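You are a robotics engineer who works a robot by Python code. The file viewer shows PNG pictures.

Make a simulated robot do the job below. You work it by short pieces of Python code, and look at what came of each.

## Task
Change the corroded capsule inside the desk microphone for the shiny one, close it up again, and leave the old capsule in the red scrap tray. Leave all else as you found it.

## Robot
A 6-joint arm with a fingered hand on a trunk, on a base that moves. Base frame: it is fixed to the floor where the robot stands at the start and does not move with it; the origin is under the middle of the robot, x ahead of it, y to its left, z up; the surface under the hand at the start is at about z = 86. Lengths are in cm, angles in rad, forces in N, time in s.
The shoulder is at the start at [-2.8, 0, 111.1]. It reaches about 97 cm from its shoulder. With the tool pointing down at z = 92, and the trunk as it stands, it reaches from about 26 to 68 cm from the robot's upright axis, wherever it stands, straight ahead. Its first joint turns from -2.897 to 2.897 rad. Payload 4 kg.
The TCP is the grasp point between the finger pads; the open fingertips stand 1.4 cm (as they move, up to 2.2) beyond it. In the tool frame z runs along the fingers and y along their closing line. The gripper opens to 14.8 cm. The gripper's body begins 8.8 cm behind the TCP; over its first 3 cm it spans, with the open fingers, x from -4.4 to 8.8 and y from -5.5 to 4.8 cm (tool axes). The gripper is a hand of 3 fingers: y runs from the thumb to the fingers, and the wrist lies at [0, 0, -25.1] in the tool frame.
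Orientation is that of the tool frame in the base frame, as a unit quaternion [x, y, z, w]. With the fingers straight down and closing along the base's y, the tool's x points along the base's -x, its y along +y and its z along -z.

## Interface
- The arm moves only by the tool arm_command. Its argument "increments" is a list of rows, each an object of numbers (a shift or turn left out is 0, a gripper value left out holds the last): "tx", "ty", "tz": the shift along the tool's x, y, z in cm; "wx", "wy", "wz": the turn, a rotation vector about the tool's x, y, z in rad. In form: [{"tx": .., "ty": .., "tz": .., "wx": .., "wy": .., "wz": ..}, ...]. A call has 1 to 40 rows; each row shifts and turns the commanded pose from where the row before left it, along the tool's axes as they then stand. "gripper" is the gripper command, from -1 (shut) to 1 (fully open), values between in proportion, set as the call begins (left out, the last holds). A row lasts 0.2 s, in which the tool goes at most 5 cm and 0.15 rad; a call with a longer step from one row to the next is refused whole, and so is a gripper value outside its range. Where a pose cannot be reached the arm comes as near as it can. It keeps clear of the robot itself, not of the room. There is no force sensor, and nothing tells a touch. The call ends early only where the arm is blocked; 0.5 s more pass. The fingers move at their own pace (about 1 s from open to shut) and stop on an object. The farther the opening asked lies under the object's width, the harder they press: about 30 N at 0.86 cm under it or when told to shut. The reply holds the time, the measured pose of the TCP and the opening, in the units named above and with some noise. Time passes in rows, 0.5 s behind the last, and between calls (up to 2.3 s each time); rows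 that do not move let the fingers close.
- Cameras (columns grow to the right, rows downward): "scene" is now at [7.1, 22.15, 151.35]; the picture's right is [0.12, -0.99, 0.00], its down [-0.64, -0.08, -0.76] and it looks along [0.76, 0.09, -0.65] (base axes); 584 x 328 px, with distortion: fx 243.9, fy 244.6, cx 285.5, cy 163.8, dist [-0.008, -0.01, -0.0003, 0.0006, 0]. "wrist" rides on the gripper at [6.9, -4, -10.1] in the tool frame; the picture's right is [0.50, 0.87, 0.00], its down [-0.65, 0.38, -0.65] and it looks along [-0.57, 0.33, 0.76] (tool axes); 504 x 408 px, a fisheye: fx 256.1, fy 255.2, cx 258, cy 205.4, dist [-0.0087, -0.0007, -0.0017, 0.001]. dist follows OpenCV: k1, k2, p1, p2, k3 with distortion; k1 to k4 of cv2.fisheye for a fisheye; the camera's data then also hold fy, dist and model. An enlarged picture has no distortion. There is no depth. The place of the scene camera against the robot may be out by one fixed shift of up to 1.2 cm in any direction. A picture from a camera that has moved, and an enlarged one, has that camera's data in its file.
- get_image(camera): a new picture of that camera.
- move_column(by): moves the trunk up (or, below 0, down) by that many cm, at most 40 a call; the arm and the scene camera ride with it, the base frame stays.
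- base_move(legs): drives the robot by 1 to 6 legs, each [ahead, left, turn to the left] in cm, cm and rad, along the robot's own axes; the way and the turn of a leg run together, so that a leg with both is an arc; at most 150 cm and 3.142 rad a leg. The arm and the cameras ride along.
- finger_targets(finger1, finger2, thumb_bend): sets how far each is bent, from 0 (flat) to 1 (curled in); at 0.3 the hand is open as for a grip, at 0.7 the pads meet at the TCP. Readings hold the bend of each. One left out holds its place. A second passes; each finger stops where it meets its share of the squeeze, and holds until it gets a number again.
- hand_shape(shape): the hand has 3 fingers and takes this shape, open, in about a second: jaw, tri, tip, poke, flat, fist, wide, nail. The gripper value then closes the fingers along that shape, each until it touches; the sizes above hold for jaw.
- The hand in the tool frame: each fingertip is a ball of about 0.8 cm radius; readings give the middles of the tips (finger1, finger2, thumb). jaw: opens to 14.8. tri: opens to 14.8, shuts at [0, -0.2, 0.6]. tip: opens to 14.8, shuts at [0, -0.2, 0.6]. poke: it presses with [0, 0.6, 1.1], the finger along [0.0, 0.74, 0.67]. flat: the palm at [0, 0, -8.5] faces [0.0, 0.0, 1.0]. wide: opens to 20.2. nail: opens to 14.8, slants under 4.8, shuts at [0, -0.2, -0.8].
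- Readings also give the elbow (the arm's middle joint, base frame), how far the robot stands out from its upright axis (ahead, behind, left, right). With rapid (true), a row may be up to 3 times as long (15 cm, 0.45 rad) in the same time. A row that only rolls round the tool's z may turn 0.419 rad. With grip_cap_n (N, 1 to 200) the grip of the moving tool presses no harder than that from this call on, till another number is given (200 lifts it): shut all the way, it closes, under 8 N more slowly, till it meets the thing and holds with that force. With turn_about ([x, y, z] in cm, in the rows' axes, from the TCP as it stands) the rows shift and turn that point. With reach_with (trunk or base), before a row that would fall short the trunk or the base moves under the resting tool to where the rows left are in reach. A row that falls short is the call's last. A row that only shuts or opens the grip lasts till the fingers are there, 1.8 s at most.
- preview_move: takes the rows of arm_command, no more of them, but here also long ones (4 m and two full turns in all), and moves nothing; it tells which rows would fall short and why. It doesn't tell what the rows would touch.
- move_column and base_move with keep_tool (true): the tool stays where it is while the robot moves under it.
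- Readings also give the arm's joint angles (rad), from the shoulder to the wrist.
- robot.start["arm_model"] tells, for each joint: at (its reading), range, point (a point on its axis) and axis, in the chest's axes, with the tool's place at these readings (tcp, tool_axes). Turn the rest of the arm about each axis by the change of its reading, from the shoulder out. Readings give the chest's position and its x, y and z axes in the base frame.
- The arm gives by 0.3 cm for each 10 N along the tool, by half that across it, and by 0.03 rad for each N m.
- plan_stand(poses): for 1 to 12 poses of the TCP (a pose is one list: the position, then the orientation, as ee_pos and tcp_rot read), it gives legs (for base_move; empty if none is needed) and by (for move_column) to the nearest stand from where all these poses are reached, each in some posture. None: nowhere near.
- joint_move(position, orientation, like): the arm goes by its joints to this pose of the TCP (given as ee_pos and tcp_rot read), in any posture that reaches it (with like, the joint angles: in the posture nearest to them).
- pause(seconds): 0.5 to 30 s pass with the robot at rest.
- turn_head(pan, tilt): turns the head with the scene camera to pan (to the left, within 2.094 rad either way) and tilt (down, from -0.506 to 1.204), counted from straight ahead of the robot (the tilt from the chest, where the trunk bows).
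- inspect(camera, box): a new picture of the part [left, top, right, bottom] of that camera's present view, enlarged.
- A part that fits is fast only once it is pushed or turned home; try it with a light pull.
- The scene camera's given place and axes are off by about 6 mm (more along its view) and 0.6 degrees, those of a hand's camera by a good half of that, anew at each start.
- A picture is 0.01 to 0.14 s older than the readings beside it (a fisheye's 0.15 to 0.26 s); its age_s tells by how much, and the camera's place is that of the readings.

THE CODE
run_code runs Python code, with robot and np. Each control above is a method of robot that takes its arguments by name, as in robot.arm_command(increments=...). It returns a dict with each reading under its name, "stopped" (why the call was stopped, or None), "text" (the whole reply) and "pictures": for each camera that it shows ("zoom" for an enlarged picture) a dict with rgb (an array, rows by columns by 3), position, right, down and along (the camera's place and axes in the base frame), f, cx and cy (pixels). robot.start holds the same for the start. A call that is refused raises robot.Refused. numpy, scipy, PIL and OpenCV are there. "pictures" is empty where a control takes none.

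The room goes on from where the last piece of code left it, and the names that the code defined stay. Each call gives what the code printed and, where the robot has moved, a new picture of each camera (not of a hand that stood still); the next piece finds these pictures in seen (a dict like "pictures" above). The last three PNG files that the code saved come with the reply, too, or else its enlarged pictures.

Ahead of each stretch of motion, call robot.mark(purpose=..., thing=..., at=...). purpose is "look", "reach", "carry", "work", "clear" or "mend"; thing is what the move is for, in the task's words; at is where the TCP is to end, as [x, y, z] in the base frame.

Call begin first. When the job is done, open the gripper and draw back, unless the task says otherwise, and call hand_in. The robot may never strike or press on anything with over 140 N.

Request:
begin()

```text
The code runs in /workdir/runs/start0.
time: 0.0
ee_pos: [34.81, -20.89, 113.06]
tcp_rot: [-0.001, 1.0, 0.0, 0.001]
grip_width: 14.81
shape: jaw
bend: [0.3, 0.3, 0.3]
fingertips: [[7.08, 4.09, 0.57], [-7.12, 4.12, 0.59], [-0.04, -8.18, 0.58]]
joint angles: [0.562, 0.028, 0.0, 1.798, 0.084, 1.194, -2.159]
elbow: [6.7, -2.64, 147.55]
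trunk travel left (down, up): [-26.1, 5.5]
robot x, y, heading: [-0.12, 0.39, 0.001]
stands out: [43.0, 28.7, 33.0, 30.0]
chest position: [-5.82, -0.09, 111.58]
chest axes: [[0.9894, 0.0, -0.1452], [0.0, 1.0, 0.0], [0.1452, 0.0, 0.9894]]
head pan, tilt: [0.117, 0.702]
at 0 s; pictures: scene, wrist
```

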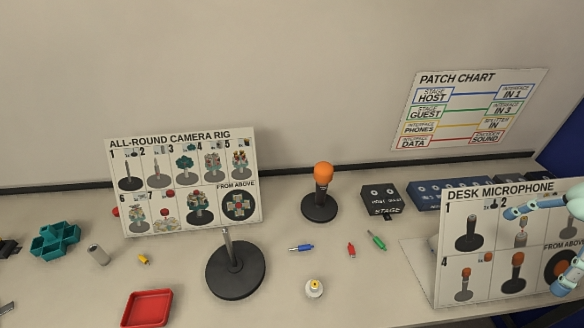

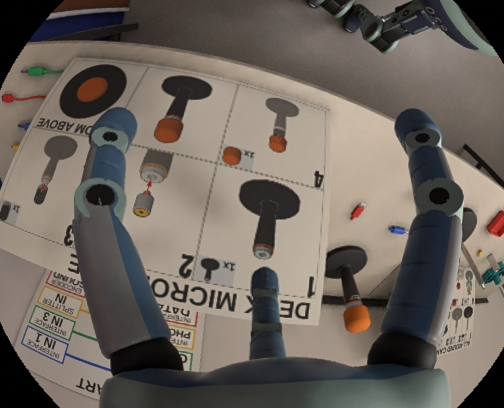

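```python
from PIL import Image
import cv2, json
print({k:(v if k!='pictures' else None) for k,v in robot.start.items()})
def save(p,name,scale=1):
    im=Image.fromarray(np.asarray(p['rgb']).astype(np.uint8))
    if scale!=1: im=im.resize((int(im.width*scale),int(im.height*scale)),Image.LANCZOS)
    im.save(name)
def meta(p): return {k:v for k,v in p.items() if k!='rgb'}
for k,p in robot.start['pictures'].items(): print(k,meta(p))
r=robot.inspect(camera='scene',box=[420,165,584,320]); z1=r['pictures']['zoom']; save(z1,'a.png'); print(meta(z1), z1['rgb'].shape)
r=robot.inspect(camera='scene',box=[270,150,380,230]); z2=r['pictures']['zoom']; save(z2,'b.png')
r=robot.inspect(camera='wrist',box=[0,40,340,340]); z3=r['pictures']['zoom']; save(z3,'c.png')
```

```text
{'stopped': None, 'text': 'time: 0.0\nee_pos: [34.81, -20.89, 113.06]\ntcp_rot: [-0.001, 1.0, 0.0, 0.001]\ngrip_width: 14.81\nshape: jaw\nbend: [0.3, 0.3, 0.3]\nfingertips: [[7.08, 4.09, 0.57], [-7.12, 4.12, 0.59], [-0.04, -8.18, 0.58]]\njoint angles: [0.562, 0.028, 0.0, 1.798, 0.084, 1.194, -2.159]\nelbow: [6.7, -2.64, 147.55]\ntrunk travel left (down, up): [-26.1, 5.5]\nrobot x, y, heading: [-0.12, 0.39, 0.001]\nstands out: [43.0, 28.7, 33.0, 30.0]\nchest position: [-5.82, -0.09, 111.58]\nchest axes: [[0.9894, 0.0, -0.1452], [0.0, 1.0, 0.0], [0.1452, 0.0, 0.9894]]\nhead pan, tilt: [0.117, 0.702]', 'time': 0.0, 'ee_pos': [34.81, -20.89, 113.06], 'tcp_rot': [-0.001, 1.0, 0.0, 0.001], 'grip_width': 14.81, 'shape': 'jaw', 'bend': [0.3, 0.3, 0.3], 'fingertips': [[7.08, 4.09, 0.57], [-7.12, 4.12, 0.59], [-0.04, -8.18, 0.58]], 'joint angles': [0.562, 0.028, 0.0, 1.798, 0.084, 1.194, -2.159], 'elbow': [6.7, -2.64, 147.55], 'trunk travel left (down, up)': [-26.1, 5.5], 'robot x, y, heading': [-0.12, 0.39, 0.001], 'stands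 out': [43.0, 28.7, 33.0, 30.0], 'chest position': [-5.82, -0.09, 111.58], 'chest axes': [[0.9894, 0.0, -0.1452], [0.0, 1.0, 0.0], [0.1452, 0.0, 0.9894]], 'head pan, tilt': [0.117, 0.702], 'pictures': None, 'arm_model': {'at': [0.56217, 0.02758, 0.0, 1.79821, 0.0836, 1.19293, -2.15897], 'range': [[-2.86234, 2.86234], [-1.46608, 2.05949], [0.0, 0.0], [0.03491, 2.56563], [-2.86234, 2.86234], [-2.00713, 2.00713], [-3.00197, 3.00197]], 'point': [[3.0, 0.0, -16.75], [3.0, 0.0, 0.0], [3.26, -0.16, 11.23], [7.09, -2.57, 37.32], [16.95, -8.79, 38.21], [36.2, -20.91, 32.28], [37.22, -20.91, 25.36]], 'axis': [[0.0, 0.0, -1.0], [0.533, 0.8461, 0.0], [0.0, 0.0, 0.0], [0.533, 0.8461, 0.0], [0.8188, -0.5157, -0.2522], [0.5489, 0.832, 0.0809], [0.1458, 0.0, -0.9893]], 'slides': [False, False, False, False, False, False, False], 'tcp': [39.85, -20.91, 7.48], 'tool_axes': [[-0.9893, 0.0, -0.1458], [0.0, 1.0, 0.0], [0.1458, 0.0, -0.9893]]}}
scene {'position': array([  7.1 ,  22.15, 151.35]), 'right': array([ 0.1166, -0.9932,  0.    ]), 'down': array([-0.6413, -0.0753, -0.7636]), 'along': array([ 0.7584,  0.089 , -0.6457]), 'f': 243.9, 'cx': 285.5, 'cy': 163.8, 'fy': 244.6, 'dist': array([-0.008 , -0.01  , -0.0003,  0.0006,  0.    ]), 'model': 'radial', 'age_s': 0.027}
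wrist {'position': array([ 27.77, -24.81, 123.12]), 'right': array([-0.4999,  0.8661,  0.001 ]), 'down': array([0.6555, 0.3777, 0.654 ]), 'along': array([ 0.566 ,  0.3276, -0.7565]), 'f': 256.1, 'cx': 258.0, 'cy': 205.4, 'fy': 255.2, 'dist': array([-0.0087, -0.0007, -0.0017,  0.001 ]), 'model': 'fisheye', 'age_s': 0.218}
{'position': array([  7.1 ,  22.15, 151.35]), 'right': array([ 0.1166, -0.9932,  0.    ]), 'down': array([-0.6413, -0.0753, -0.7636]), 'along': array([ 0.7584,  0.089 , -0.6457]), 'f': 483.2, 'cx': -56.3, 'cy': -2.6, 'age_s': 0.027} (327, 584, 3)
at 0 s; pictures: a.png, b.png, c.png
```

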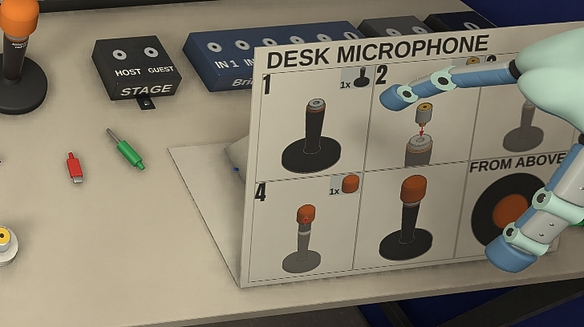

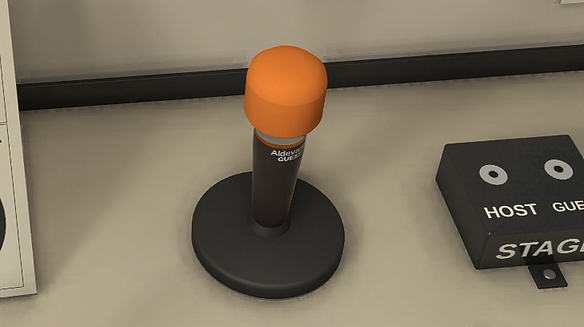

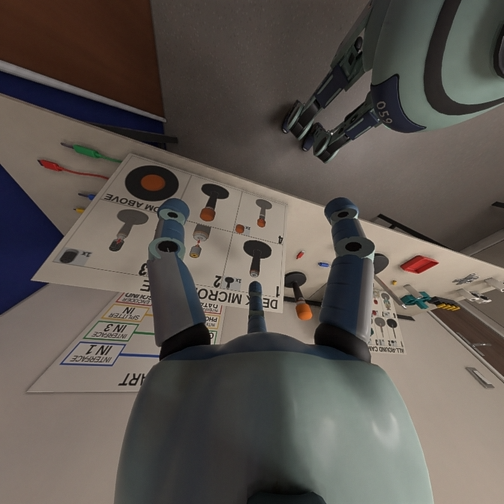

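```python
def zoom(cam,box,name,rot=0,scale=1.5):
    r=robot.inspect(camera=cam,box=box); z=r['pictures']['zoom']
    im=Image.fromarray(np.asarray(z['rgb']).astype(np.uint8))
    if rot: im=im.rotate(rot,expand=True)
    im=im.resize((int(im.width*scale),int(im.height*scale)),Image.LANCZOS)
    im.save(name); return z
zoom('wrist',[0,120,130,240],'a.png',180)
zoom('wrist',[110,130,230,290],'b.png',180)
zoom('wrist',[140,60,330,190],'c.png',180)
```

```text
at 0 s; pictures: a.png, b.png, c.png
```

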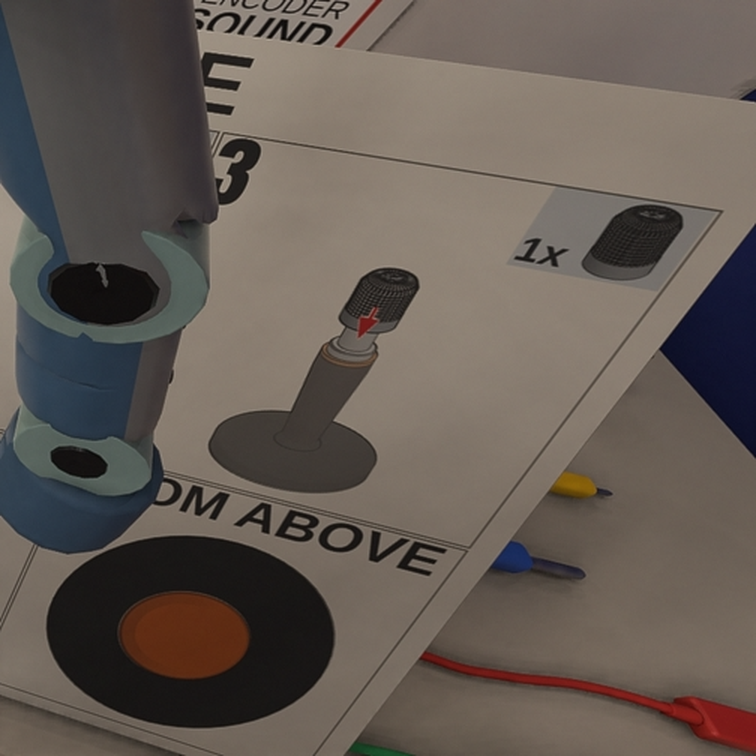

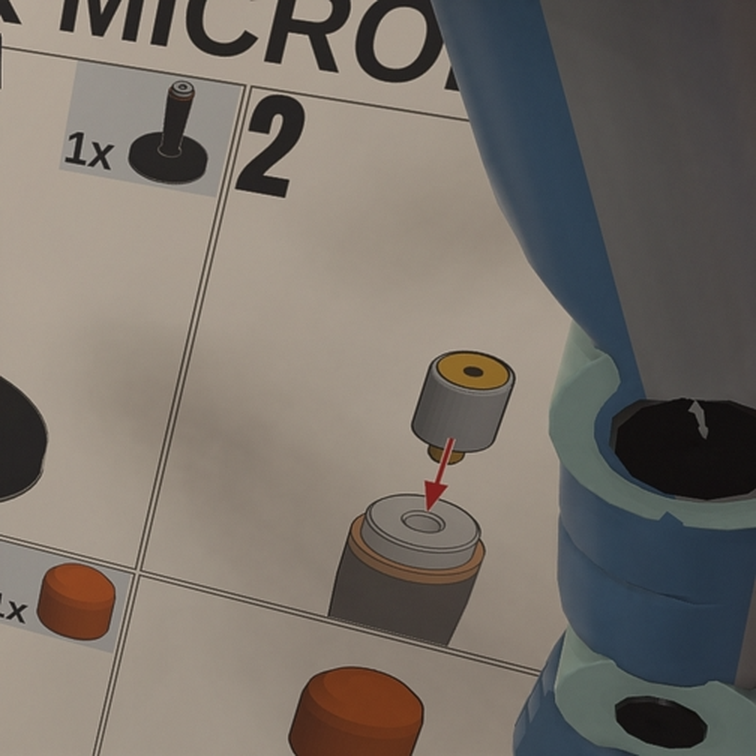

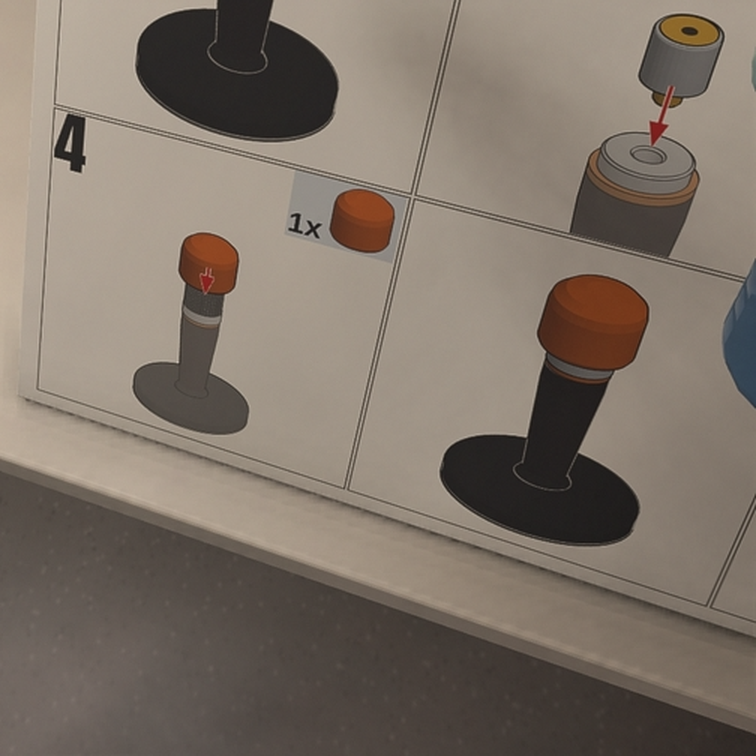

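```python
zc=zoom('scene',[285,265,345,310],'a.png')
zoom('scene',[60,210,290,328],'b.png')
zoom('scene',[480,185,584,260],'c.png')
```

```text
at 0 s; pictures: a.png, b.png, c.png
```

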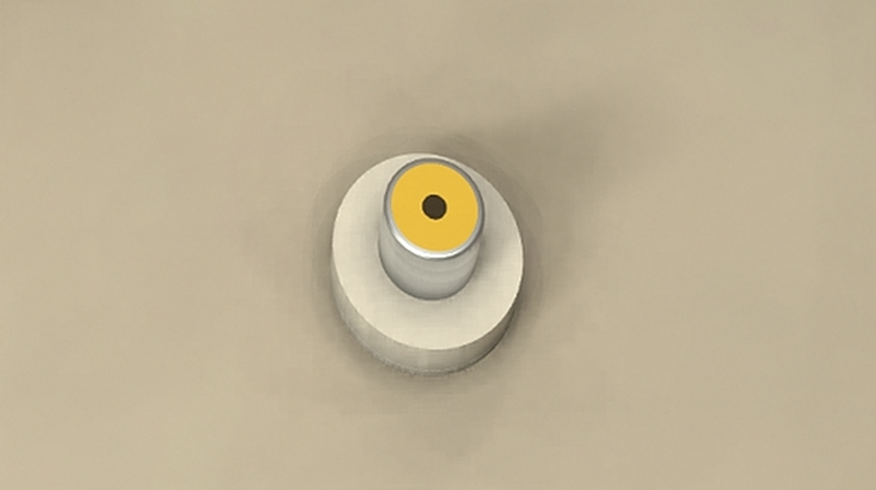

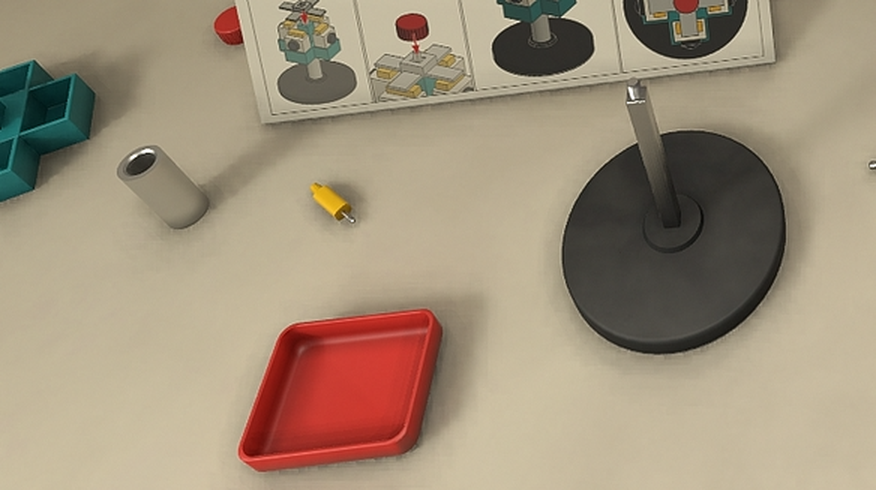

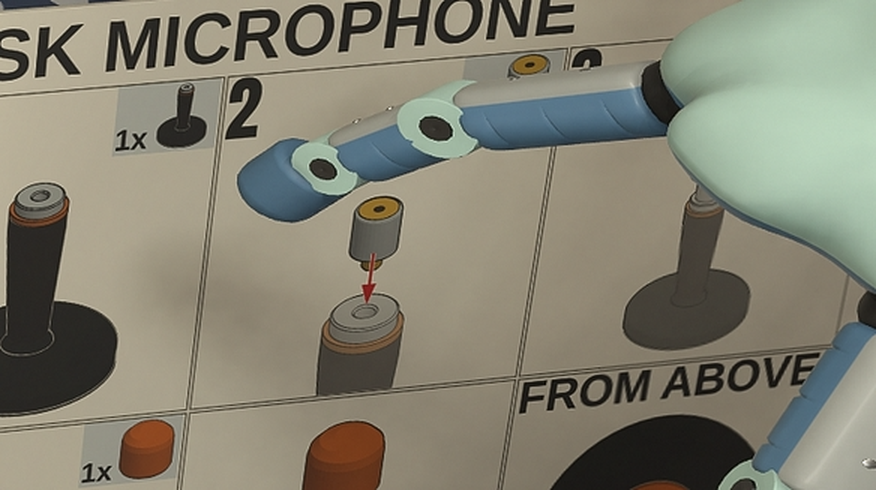

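```python
zoom('wrist',[0,195,35,230],'a.png',180)
zoom('wrist',[20,160,70,215],'b.png',180)
zm=zoom('scene',[295,155,355,228],'c.png')
```

```text
at 0 s; pictures: a.png, b.png, c.png
```

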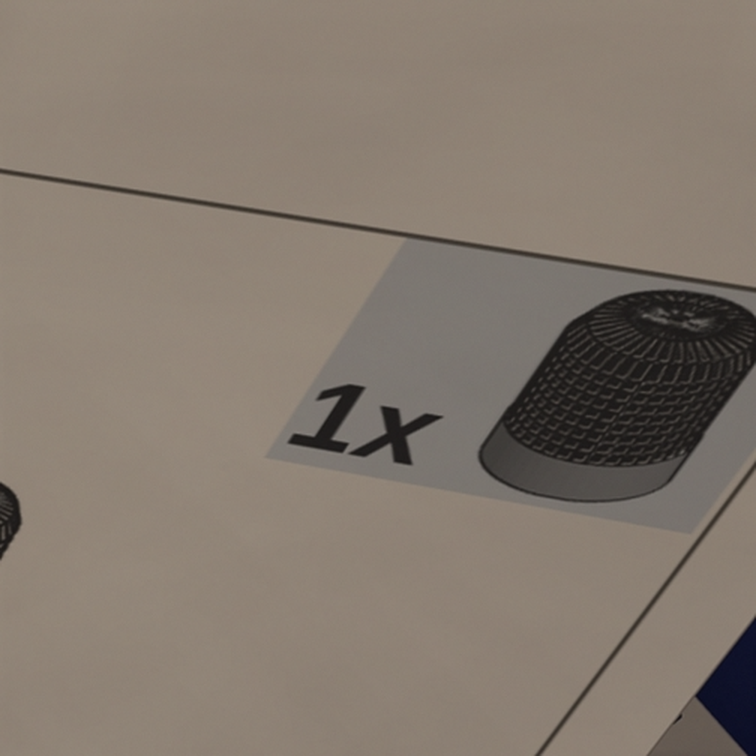

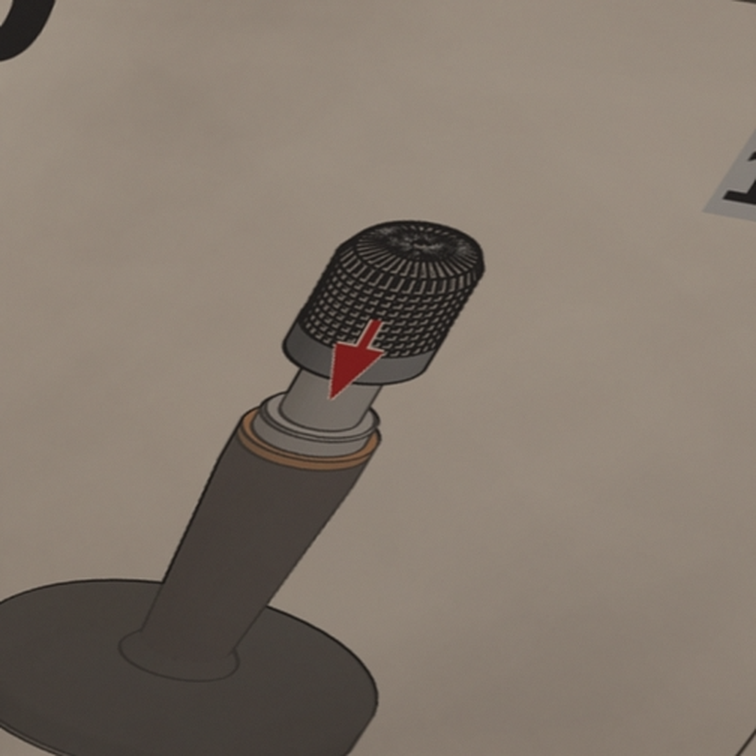

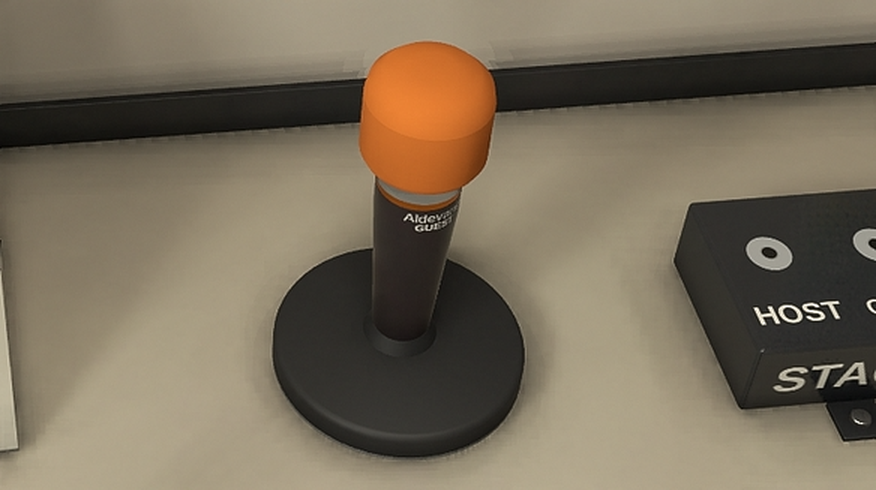

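```python
from scipy.spatial.transform import Rotation as Rot
def ray(p,u,v):
    f=p['f']; fy=p.get('fy',f)
    if 'dist' in p and p.get('model') is not None:
        K=np.array([[f,0,p['cx']],[0,fy,p['cy']],[0,0,1.]])
        pt=np.array([[[u,v]]],float)
        if p['model']=='fisheye': x,y=cv2.fisheye.undistortPoints(pt,K,np.array(p['dist'],float).reshape(4,1))[0,0]
        else: x,y=cv2.undistortPoints(pt,K,np.array(p['dist'],float))[0,0]
    else: x,y=(u-p['cx'])/f,(v-p['cy'])/fy
    d=np.array(p['along'])+x*np.array(p['right'])+y*np.array(p['down'])
    return np.array(p['position'],float),d/np.linalg.norm(d)
def atz(p,u,v,z):
    o,d=ray(p,u,v); return o+d*(z-o[2])/d[2]
def proj(p,P):
    P=np.atleast_2d(P)-np.array(p['position'])
    c=np.stack([P@p['right'],P@p['down'],P@p['along']],1)
    f=p['f']; fy=p.get('fy',f)
    if 'dist' in p and p.get('model') is not None:
        K=np.array([[f,0,p['cx']],[0,fy,p['cy']],[0,0,1.]])
        if p['model']=='fisheye': return cv2.fisheye.projectPoints(c.reshape(-1,1,3),np.zeros(3),np.zeros(3),K,np.array(p['dist'],float).reshape(4,1))[0].reshape(-1,2)
        return cv2.projectPoints(c,np.zeros(3),np.zeros(3),K,np.array(p['dist'],float))[0].reshape(-1,2)
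    return np.stack([p['cx']+f*c[:,0]/c[:,2],p['cy']+fy*c[:,1]/c[:,2]],1)
def tri(rs):
    A=np.zeros((3,3));b=np.zeros(3)
    for o,d in rs:
        M=np.eye(3)-np.outer(d,d);A+=M;b+=M@o
    P=np.linalg.solve(A,b)
    return P,[float(np.linalg.norm(np.cross(P-o,d))) for o,d in rs]
np.set_printoptions(precision=2,suppress=True)
zw=zoom('wrist',[310,235,390,340],'a.png',0)
print(meta(zw),zw['rgb'].shape)
print(meta(zm),zm['rgb'].shape)
S=robot.start['pictures']['scene']
for n,(u,v,z) in dict(mic=(319,208,87),cap=(314,288,87.5),tray=(147,308,87),rig=(236,271,87),blue=(301,248,86.5),red=(351,250,86.5),green=(377,241,86.5),cardL=(435,308,86),cardback=(399,239,86),stage=(382,205,87),card2R=(263,221,86),card2L=(124,238,86),edge=(420,325,86),back=(300,175,86)).items():
    print(n,atz(S,u,v,z))
```

```text
{'position': array([ 27.77, -24.81, 123.12]), 'right': array([-0.5 ,  0.87,  0.  ]), 'down': array([0.66, 0.38, 0.65]), 'along': array([ 0.57,  0.33, -0.76]), 'f': 939.2, 'cx': -145.8, 'cy': -111.0, 'age_s': 0.218} (504, 504, 3)
{'position': array([  7.1 ,  22.15, 151.35]), 'right': array([ 0.12, -0.99,  0.  ]), 'down': array([-0.64, -0.08, -0.76]), 'along': array([ 0.76,  0.09, -0.65]), 'f': 1095.5, 'cx': 114.3, 'cy': 39.4, 'age_s': 0.027} (327, 584, 3)
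mic [61.16 17.14 87.  ]
cap [34.58 18.1  87.5 ]
tray [25.15 58.08 87.  ]
rig [36.78 39.08 87.  ]
blue [45.97 22.14 86.5 ]
red [47.01  7.65 86.5 ]
green [50.9  -0.37 86.5 ]
cardL [ 33.7  -11.74  86.  ]
cardback [52.7  -7.34 86.  ]
stage [64.96 -4.2  87.  ]
card2R [54.46 35.08 86.  ]
card2L [43.09 76.35 86.  ]
edge [29.49 -6.98 86.  ]
back [77.76 24.7  86.  ]
at 0 s; pictures: a.png
```

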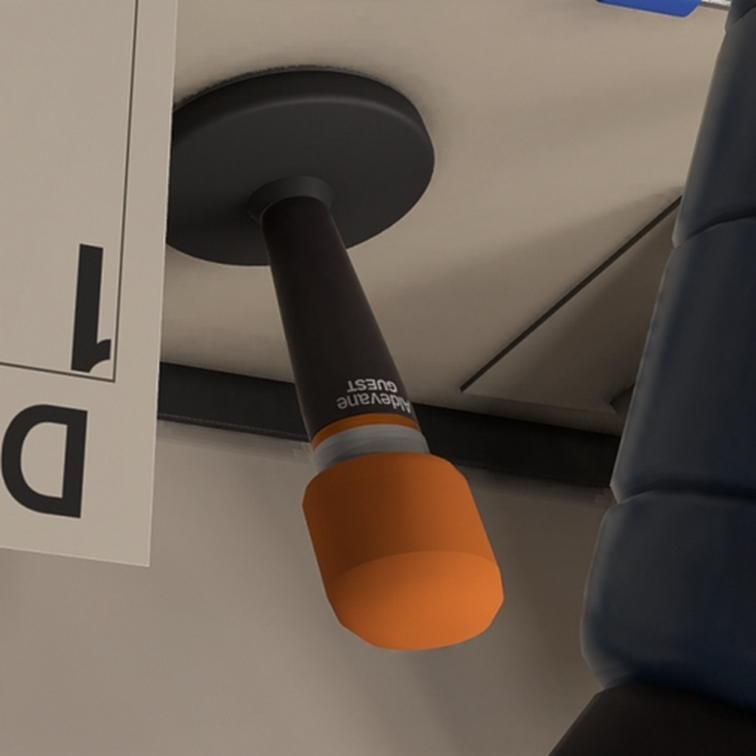

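```python
def R(p,u,v,s=1.5): return ray(p,(u+0.5)/s-0.5,(v+0.5)/s-0.5)
print('neck',tri([R(zw,296,215),R(zm,401,321)]))
print('foam top',tri([R(zw,421,615),R(zm,431,75)]))
print('foam mid',tri([R(zw,403,548),R(zm,427,117)]))
print('ring',tri([R(zw,366,444),R(zm,418,181)]))
def circ(c,r,n=72):
    a=np.linspace(0,2*np.pi,n); return np.array(c)+np.stack([r*np.cos(a),r*np.sin(a),0*a],1)
def overlay(p,curves,name,scale=1.5,rot=0):
    im=cv2.resize(np.asarray(p['rgb']).astype(np.uint8),None,fx=scale,fy=scale,interpolation=cv2.INTER_CUBIC)
    for c in curves:
        q=(proj(p,c)+0.5)*scale-0.5
        if len(q)==1: cv2.circle(im,tuple(int(x) for x in q[0]),3,(0,255,0),-1)
        else: cv2.polylines(im,[np.round(q*16).astype(np.int32)],False,(0,255,0),1,cv2.LINE_AA,4)
    I=Image.fromarray(im)
    if rot: I=I.rotate(rot,expand=True)
    I.save(name)
```

```text
neck (array([59.76, 17.32, 90.67]), [0.40261062728664787, 0.40261062728663116])
foam top (array([ 60.16,  17.5 , 105.64]), [0.5847370230752894, 0.5847370230752784])
foam mid (array([ 59.92,  17.43, 103.57]), [0.5055359853780704, 0.5055359853780581])
ring (array([59.96, 17.42, 99.88]), [0.3668808645409494, 0.36688086454094865])
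at 0 s; pictures: none, as the robot has not moved
```

```python
zoom('scene',[105,135,265,240],'a.png')
zoom('scene',[145,185,195,235],'b.png')
zoom('wrist',[235,215,295,270],'c.png',180)
def Rz(a): return Rot.from_rotvec([0,0,a])
R0=Rot.from_quat([0,1,0,0])
def Rt(deg): return Rz(np.radians(deg))*R0
def rows_to(p0,r0,p1,r1):
    d=r0.inv().apply(np.array(p1)-np.array(p0)); w=(r0.inv()*r1).as_rotvec()
    return dict(tx=d[0],ty=d[1],tz=d[2],wx=w[0],wy=w[1],wz=w[2])
p0=np.array(robot.start['ee_pos']); r0=Rot.from_quat(robot.start['tcp_rot'])
pts=[(60,17.4,114),(60,17.4,103),(60,17.4,99),(50,12,92),(34.6,18.1,90),(25,58,92),(28,40,110)]
rows=[];p,r=p0,r0
for q in pts:
    rows.append({k:float(v) for k,v in rows_to(p,r,q,Rt(80)).items()}); p,r=np.array(q),Rt(80)
print(robot.preview_move(increments=rows)['text'])
```

```text
every row is in reach
fingertips at the last pose, as now bent (base frame): [[22.7, 33.7, 109.5], [25.2, 47.7, 109.5], [36.1, 38.6, 109.4]]
at 0 s; pictures: scene, wrist, a.png, b.png, c.png
```

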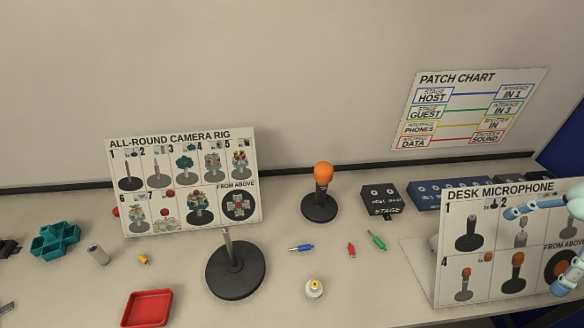

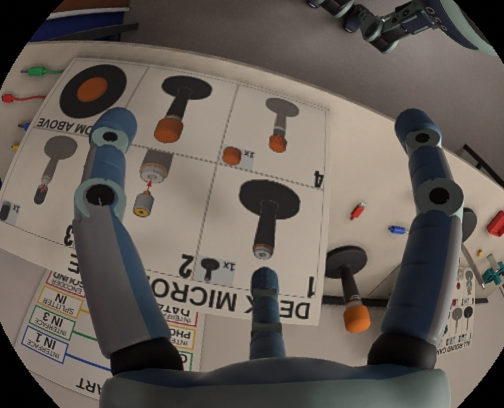

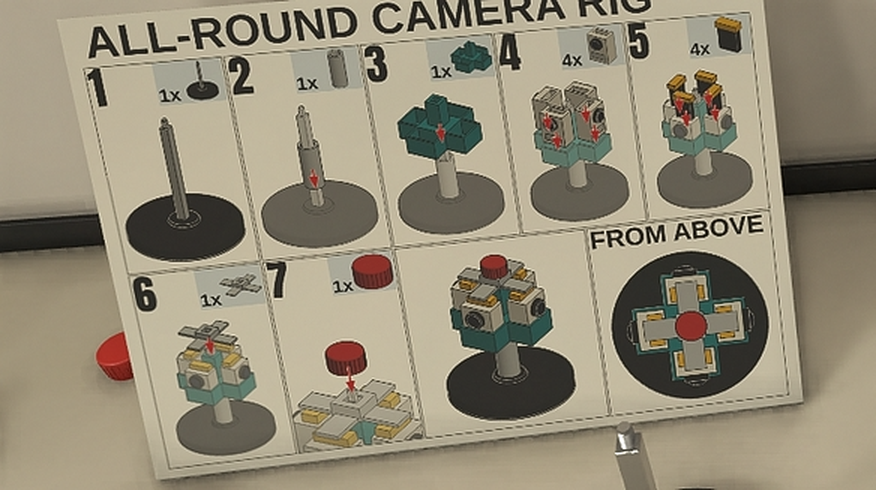

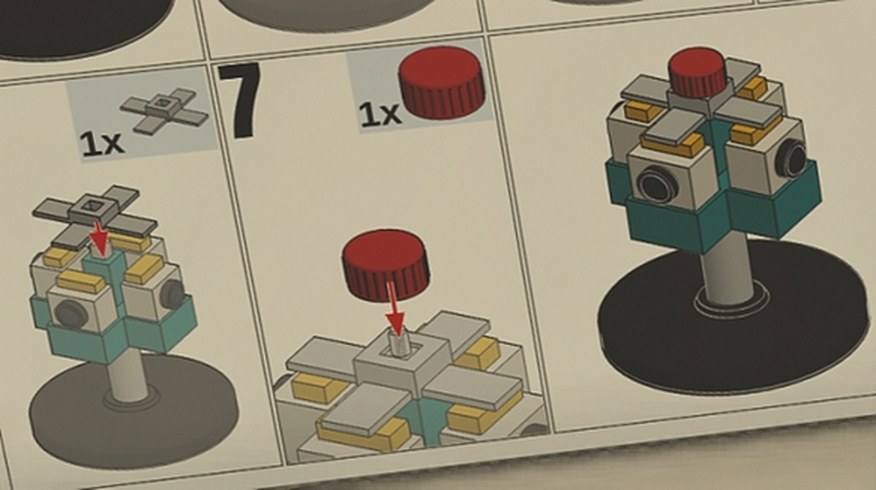

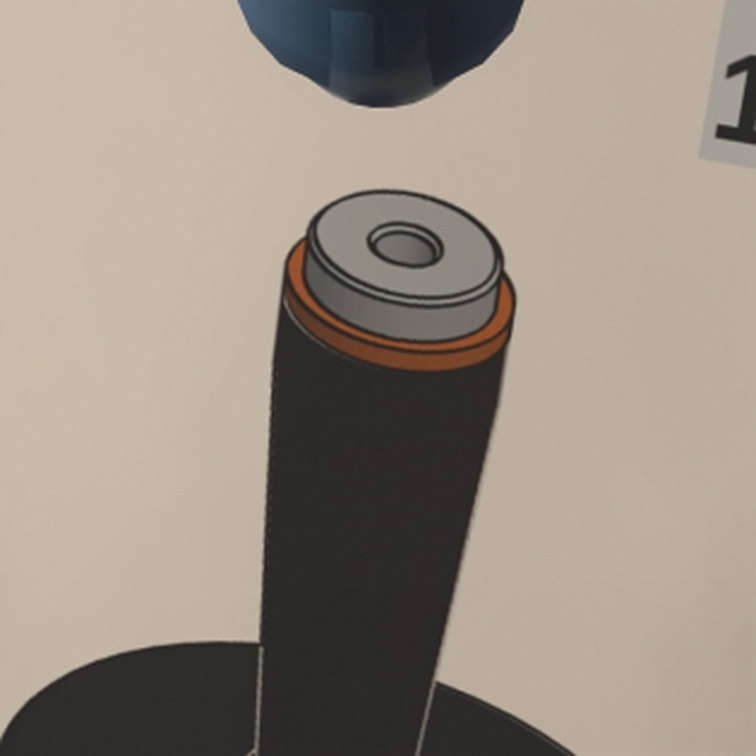

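```python
W=robot.start['pictures']['wrist']
print('card top left',tri([ray(S,443,189),ray(W,318,325)]))
print('card bot left',tri([ray(S,435,308),ray(W,330,109)]))
print('red plug',tri([ray(S,351,249),ray(W,358,211)]))
print('blue plug',tri([ray(S,305,247),ray(W,398,230)]))
from scipy.spatial.transform import Slerp
cmd={'p':np.array(robot.start['ee_pos'],float),'r':Rot.from_quat(robot.start['tcp_rot'])}
last={}
def gv(w): return float(np.clip(2*w/14.8-1,-1,1))
def show(r):
    global last; last=r
    print('t',r['time'],'pos',r['ee_pos'],'rot',r['tcp_rot'],'w',r['grip_width'],'bend',r['bend'],'stopped',r['stopped'])
    print('   cmd',cmd['p'],'tips',r['fingertips'],'q',r['joint angles'])
def path_rows(wps,rot=None,step=4.0,smooth=0,ease=True):
    P=np.array([cmd['p']]+[np.array(w,float) for w in wps])
    for _ in range(smooth):
        Q=[P[0]]
        for i in range(len(P)-1):
            a,b=P[i],P[i+1]; L=np.linalg.norm(b-a); k=min(0.25,3.0/max(L,1e-6))
            if i>0: Q.append(a+k*(b-a))
            if i<len(P)-2: Q.append(b-k*(b-a))
        Q.append(P[-1]); P=np.array(Q)
    s=np.r_[0,np.cumsum(np.linalg.norm(np.diff(P,axis=0),axis=1))]
    r1=rot if rot is not None else cmd['r']
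    ang=(cmd['r'].inv()*r1).magnitude()
    n=max(1,int(np.ceil(max(s[-1]/step,ang/0.12))))
    u=np.linspace(0,1,n+1)
    if ease and n>=3:
        n+=2; v=np.ones(n); v[0]=.45; v[-1]=.3; v[-2]=.7; u=np.r_[0,np.cumsum(v)]/v.sum(); u[-1]=1
    pts=np.stack([np.interp(u*s[-1],s,P[:,k]) for k in range(3)],1) if s[-1]>0 else np.repeat(P[:1],len(u),0)
    rs=Slerp([0,1],Rot.concatenate([cmd['r'],r1]))(np.clip(u,0,1))
    rows=[{k:float(v) for k,v in rows_to(pts[i],rs[i],pts[i+1],rs[i+1]).items()} for i in range(len(u)-1)]
    return rows,P[-1],r1
def go(wps,rot=None,w=None,step=4.0,smooth=0,ease=True,cap=None,hold=0):
    rows,p1,r1=path_rows(wps,rot,step,smooth,ease)
    rows+= [dict(tx=0.0) for _ in range(hold)]
    if w is not None: rows[0]['gripper']=gv(w)
    kw={} if cap is None else dict(grip_cap_n=cap)
    r=robot.arm_command(increments=rows,**kw)
    cmd['p'],cmd['r']=p1,r1
    show(r); return r
def grip(w,cap=None):
    kw={} if cap is None else dict(grip_cap_n=cap)
    r=robot.arm_command(increments=[dict(gripper=gv(w))],**kw); show(r); return r
```

```text
card top left (array([ 46.64,  -6.95, 113.44]), [0.4223309270097746, 0.42233092700975894])
card bot left (array([ 32.58, -10.23,  88.9 ]), [0.053865744995662414, 0.05386574499567106])
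red plug (array([45.82,  8.02, 88.25]), [0.3606382857757702, 0.360638285775768])
blue plug (array([44.89, 21.01, 88.4 ]), [0.33499071322442925, 0.334990713224436])
at 0 s; pictures: none, as the robot has not moved
```

```python
RW=Rt(80)
robot.mark(purpose='reach',thing='orange foam cover of the desk microphone',at=[60,17.4,103.5])
r=go([(34.8,-14,118.5),(40,5,119),(57,16.5,116),(60,17.4,111)],rot=RW,w=9.5,step=4,smooth=2)
```

```text
Traceback (most recent call last):
  File "code9", line 4, in <module>
    r=go([(34.8,-14,118.5),(40,5,119),(57,16.5,116),(60,17.4,111)],rot=RW,w=9.5,step=4,smooth=2)
  File "code8", line 40, in go
    r=robot.arm_command(increments=rows,**kw)
Refused: a row must be an object with the names that the interface gives
at 0 s; pictures: none, as the robot has not moved
```

```python
def go(wps,rot=None,w=None,step=4.0,smooth=0,ease=True,cap=None,hold=0):
    rows,p1,r1=path_rows(wps,rot,step,smooth,ease)
    rows+= [dict(tx=0.0) for _ in range(hold)]
    kw={} if cap is None else dict(grip_cap_n=cap)
    if w is not None: kw['gripper']=gv(w)
    r=robot.arm_command(increments=rows,**kw)
    cmd['p'],cmd['r']=p1,r1
    show(r); return r
def grip(w,cap=None):
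    kw={} if cap is None else dict(grip_cap_n=cap)
    r=robot.arm_command(increments=[dict(tx=0.0)],gripper=gv(w),**kw); show(r); return r
r=go([(34.8,-14,118.5),(40,5,119),(57,16.5,116),(60,17.4,111)],rot=RW,w=9.5,step=4,smooth=2)
```

```text
t 3.6 pos [60.05, 17.33, 110.82] rot [-0.643, 0.766, -0.002, -0.001] w 9.44 bend [0.45, 0.45, 0.45] stopped None
   cmd [ 60.   17.4 111. ] tips [[4.75, 2.69, 0.63], [-4.77, 2.73, 0.59], [-0.03, -5.63, 0.53]] q [-0.29, 0.707, 0.0, 0.752, -0.045, 1.545, -2.677]
at 4 s; pictures: scene, wrist
```

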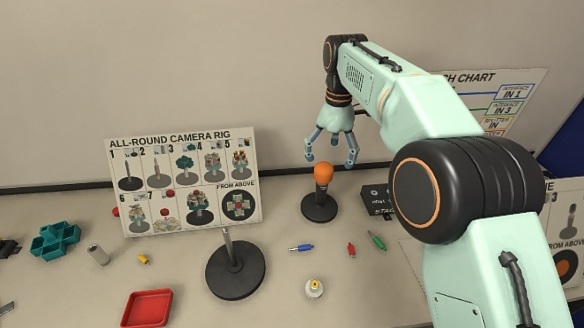

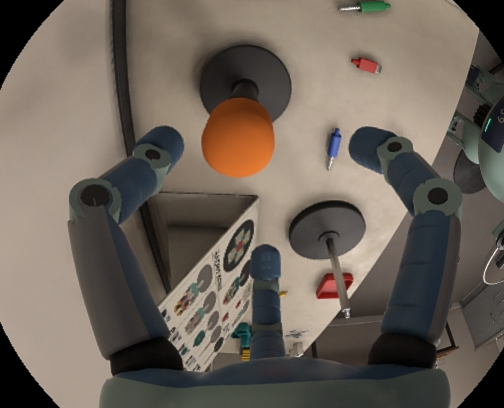

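```python
from scipy.optimize import least_squares
zw2=zoom('wrist',[180,35,300,190],'a.png')
zs2=zoom('scene',[285,130,375,230],'b.png')
W2=seen['wrist']; S2=seen['scene']
print(meta(W2)); print(meta(S2))
def rays(p,uv):
    uv=np.asarray(uv,float)
    if p.get('model') is not None and 'dist' in p:
        return np.array([ray(p,u,v)[1] for u,v in uv])
    x=(uv[:,0]-p['cx'])/p['f']; y=(uv[:,1]-p['cy'])/p.get('fy',p['f'])
    d=np.array(p['along'])+x[:,None]*p['right']+y[:,None]*p['down']
    return d/np.linalg.norm(d,axis=1)[:,None]
def orange_contour(p,smin=150):
    hsv=cv2.cvtColor(np.asarray(p['rgb']).astype(np.uint8),cv2.COLOR_RGB2HSV)
    m=((hsv[...,0]>4)&(hsv[...,0]<20)&(hsv[...,1]>smin)&(hsv[...,2]>50)).astype(np.uint8)
    m=cv2.morphologyEx(m,cv2.MORPH_OPEN,np.ones((5,5),np.uint8))
    cs,_=cv2.findContours(m,cv2.RETR_EXTERNAL,cv2.CHAIN_APPROX_NONE)
    c=max(cs,key=cv2.contourArea)[:,0,:].astype(float)
    ctr=c.mean(0); d=c-ctr; c=c+0.5*d/np.linalg.norm(d,axis=1)[:,None]
    return c[::4]
def sil_res(o,D,x,y,zs,rs):
    # convex body of revolution: min over z of (ray distance to axis - r(z))
    t=(zs[None,:]-o[2])/D[:,2:3]
    px=o[0]+t*D[:,0:1]-x; py=o[1]+t*D[:,1:2]-y
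    return (np.hypot(px,py)-rs[None,:]).min(1)
def foam_prof(z0,h,r,hd,rt):
    a=np.linspace(0,np.pi/2,25)
    zs=np.r_[np.linspace(z0,z0+h-hd,40), z0+h-hd+hd*np.sin(a)]
    rs=np.r_[np.full(40,r), rt+(r-rt)*np.cos(a)]
    return zs,rs
views=[(p,rays(p,orange_contour(p))) for p in (zw,zw2)]
def f(v,views):
    zs,rs=foam_prof(*v[2:7])
    return np.concatenate([sil_res(np.array(p['position']),D,v[0],v[1],zs,rs) for p,D in views])
s=least_squares(f,[61,17.4,100,5,2.9,1.5,1.0],args=(views,),loss='soft_l1',f_scale=0.05); print(s.x,np.std(s.fun))
foam=s.x.copy()
for p in (zm,zs2):
    D=rays(p,orange_contour(p)); zs_,rs_=foam_prof(*foam[2:7])
    s=least_squares(lambda v:sil_res(np.array(p['position'])+v,D,foam[0],foam[1],zs_,rs_),[0,0,0],loss='soft_l1',f_scale=0.05); print('scene shift',s.x,np.std(s.fun))
```

```text
{'position': array([ 62.82,   9.85, 120.74]), 'right': array([-0.94, -0.34,  0.  ]), 'down': array([-0.26,  0.71,  0.65]), 'along': array([-0.22,  0.61, -0.76]), 'f': 256.1, 'cx': 258.0, 'cy': 205.4, 'fy': 255.2, 'dist': array([-0.01, -0.  , -0.  ,  0.  ]), 'model': 'fisheye', 'age_s': 0.233}
{'position': array([  7.11,  22.15, 151.35]), 'right': array([ 0.12, -0.99,  0.  ]), 'down': array([-0.64, -0.08, -0.76]), 'along': array([ 0.76,  0.09, -0.65]), 'f': 243.9, 'cx': 285.5, 'cy': 163.8, 'fy': 244.6, 'dist': array([-0.01, -0.01, -0.  ,  0.  ,  0.  ]), 'model': 'radial', 'age_s': 0.042}
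[ 61.14  18.99 100.4    4.78   3.05   4.22   1.02] 0.19714406298337242
scene shift [ 0.16  1.66 -1.28] 0.1518397529546966
scene shift [ 0.01  1.67 -1.16] 0.14675497717673278
at 4 s; pictures: a.png, b.png
```

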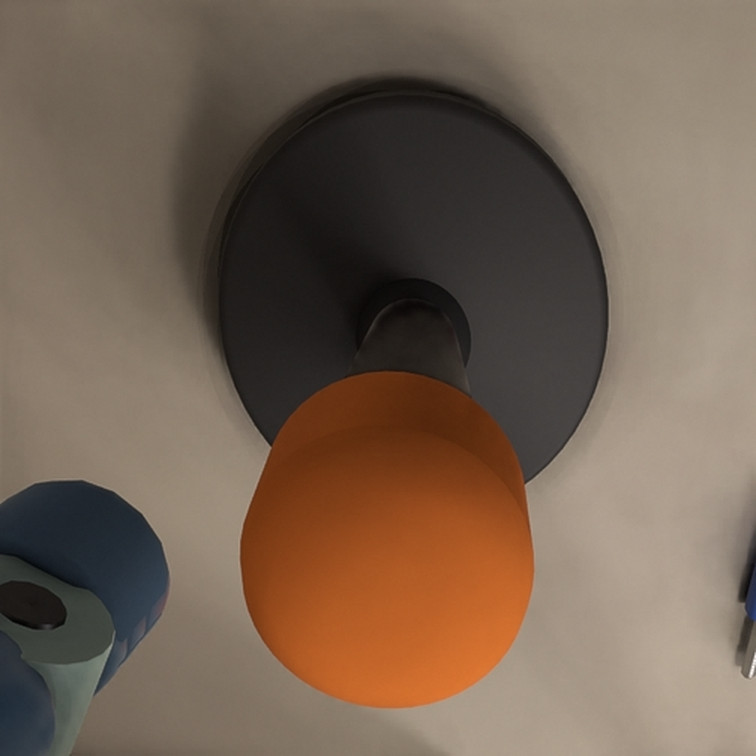

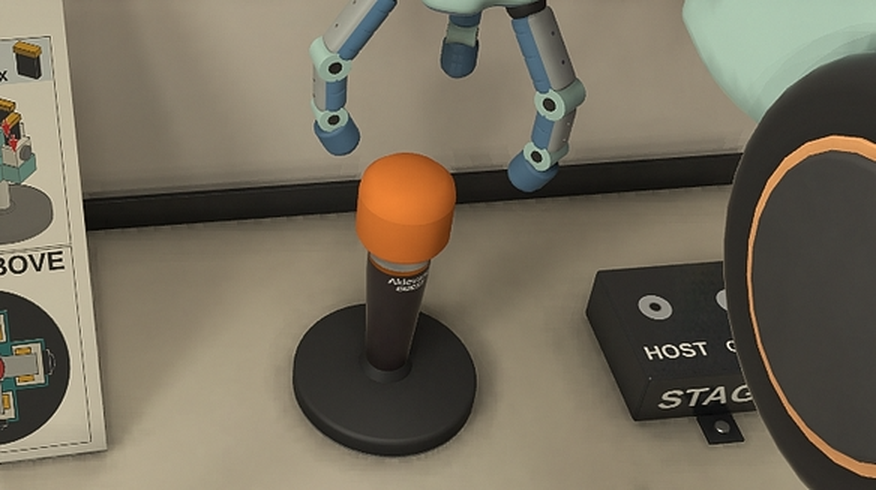

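```python
def tips_world(r):
    Rr=Rot.from_quat(r['tcp_rot']); return np.array(r['ee_pos'])+Rr.apply(np.array(r['fingertips']))
def sphere_outline(p,c,rad,n=48):
    o=np.array(p['position']); d=c-o; L=np.linalg.norm(d); d/=L
    a=np.cross(d,[0.3,0.2,1]); a/=np.linalg.norm(a); b=np.cross(d,a)
    t=np.linspace(0,2*np.pi,n); k=rad*np.sqrt(1-(rad/L)**2)
    return c-d*rad*rad/L+k*(np.cos(t)[:,None]*a+np.sin(t)[:,None]*b)
T=tips_world(last); print(T); rd2=last
zs3=zoom('scene',[298,128,366,176],'b.png')
overlay(zs3,[sphere_outline(zs3,t,0.8) for t in T],'a.png',2)
zw3=zoom('wrist',[110,90,420,300],'c.png')
overlay(zw3,[sphere_outline(zw3,t,0.8) for t in T],'c.png',2)
```

```text
[[ 56.58  13.12 110.2 ]
 [ 58.19  22.5  110.21]
 [ 65.6   16.38 110.3 ]]
at 4 s; pictures: b.png, a.png, c.png
```

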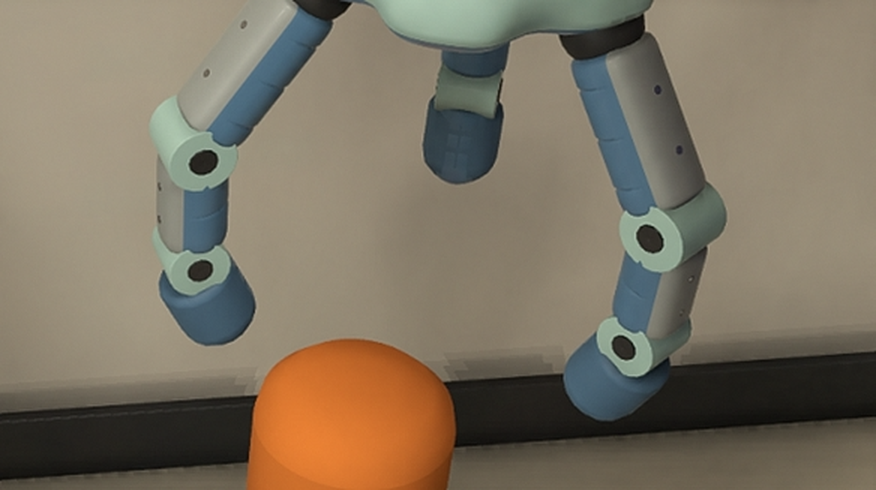

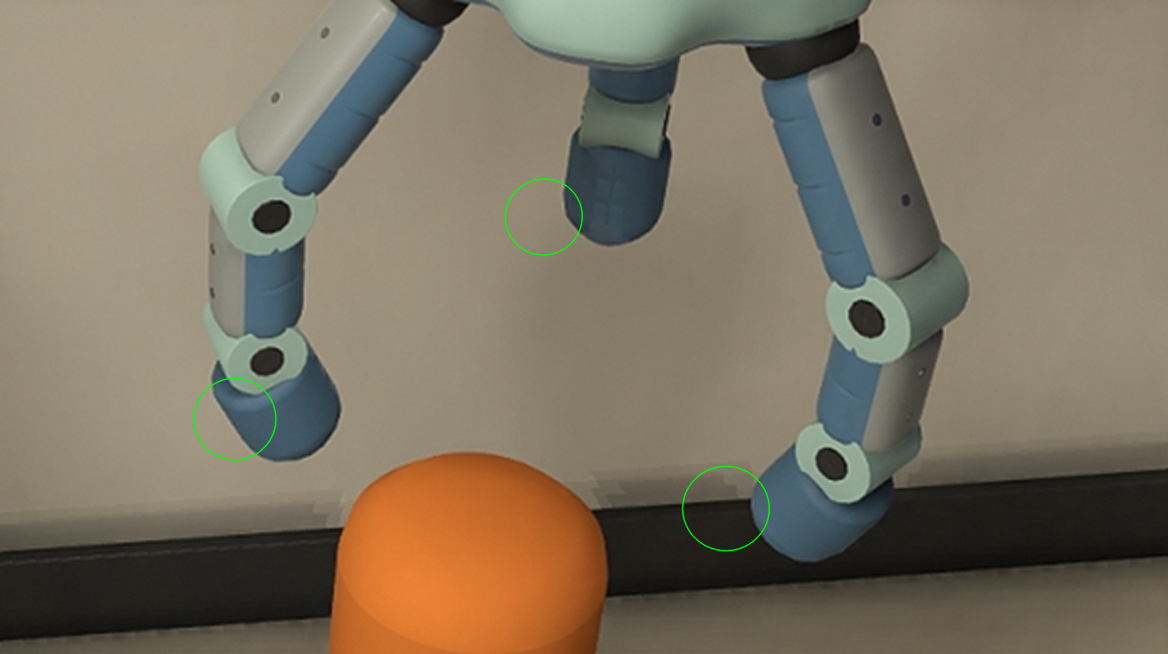

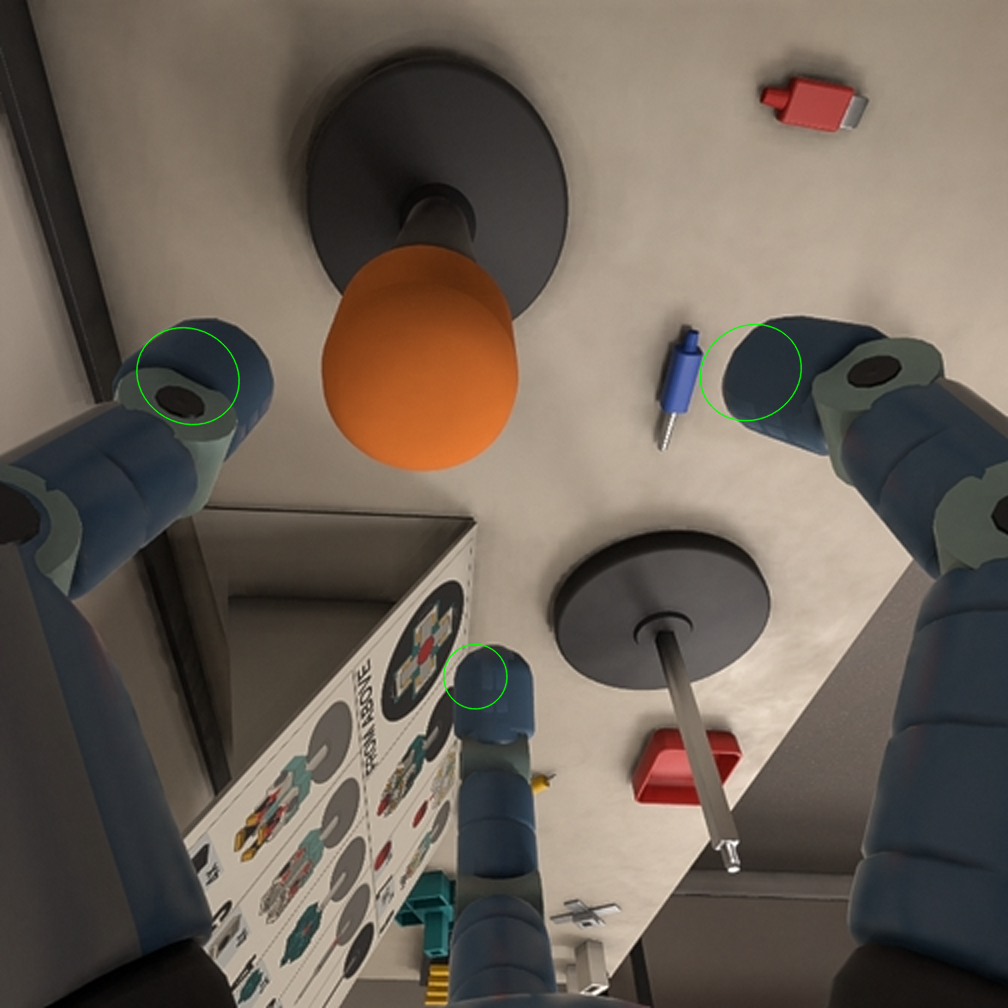

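```python
zsA=zoom('scene',[275,225,385,270],'a.png',scale=2)
zwA=zoom('wrist',[310,0,400,180],'b.png',scale=2)
zsB=zoom('scene',[195,205,285,305],'c.png',scale=2)
```

```text
at 4 s; pictures: a.png, b.png, c.png
```

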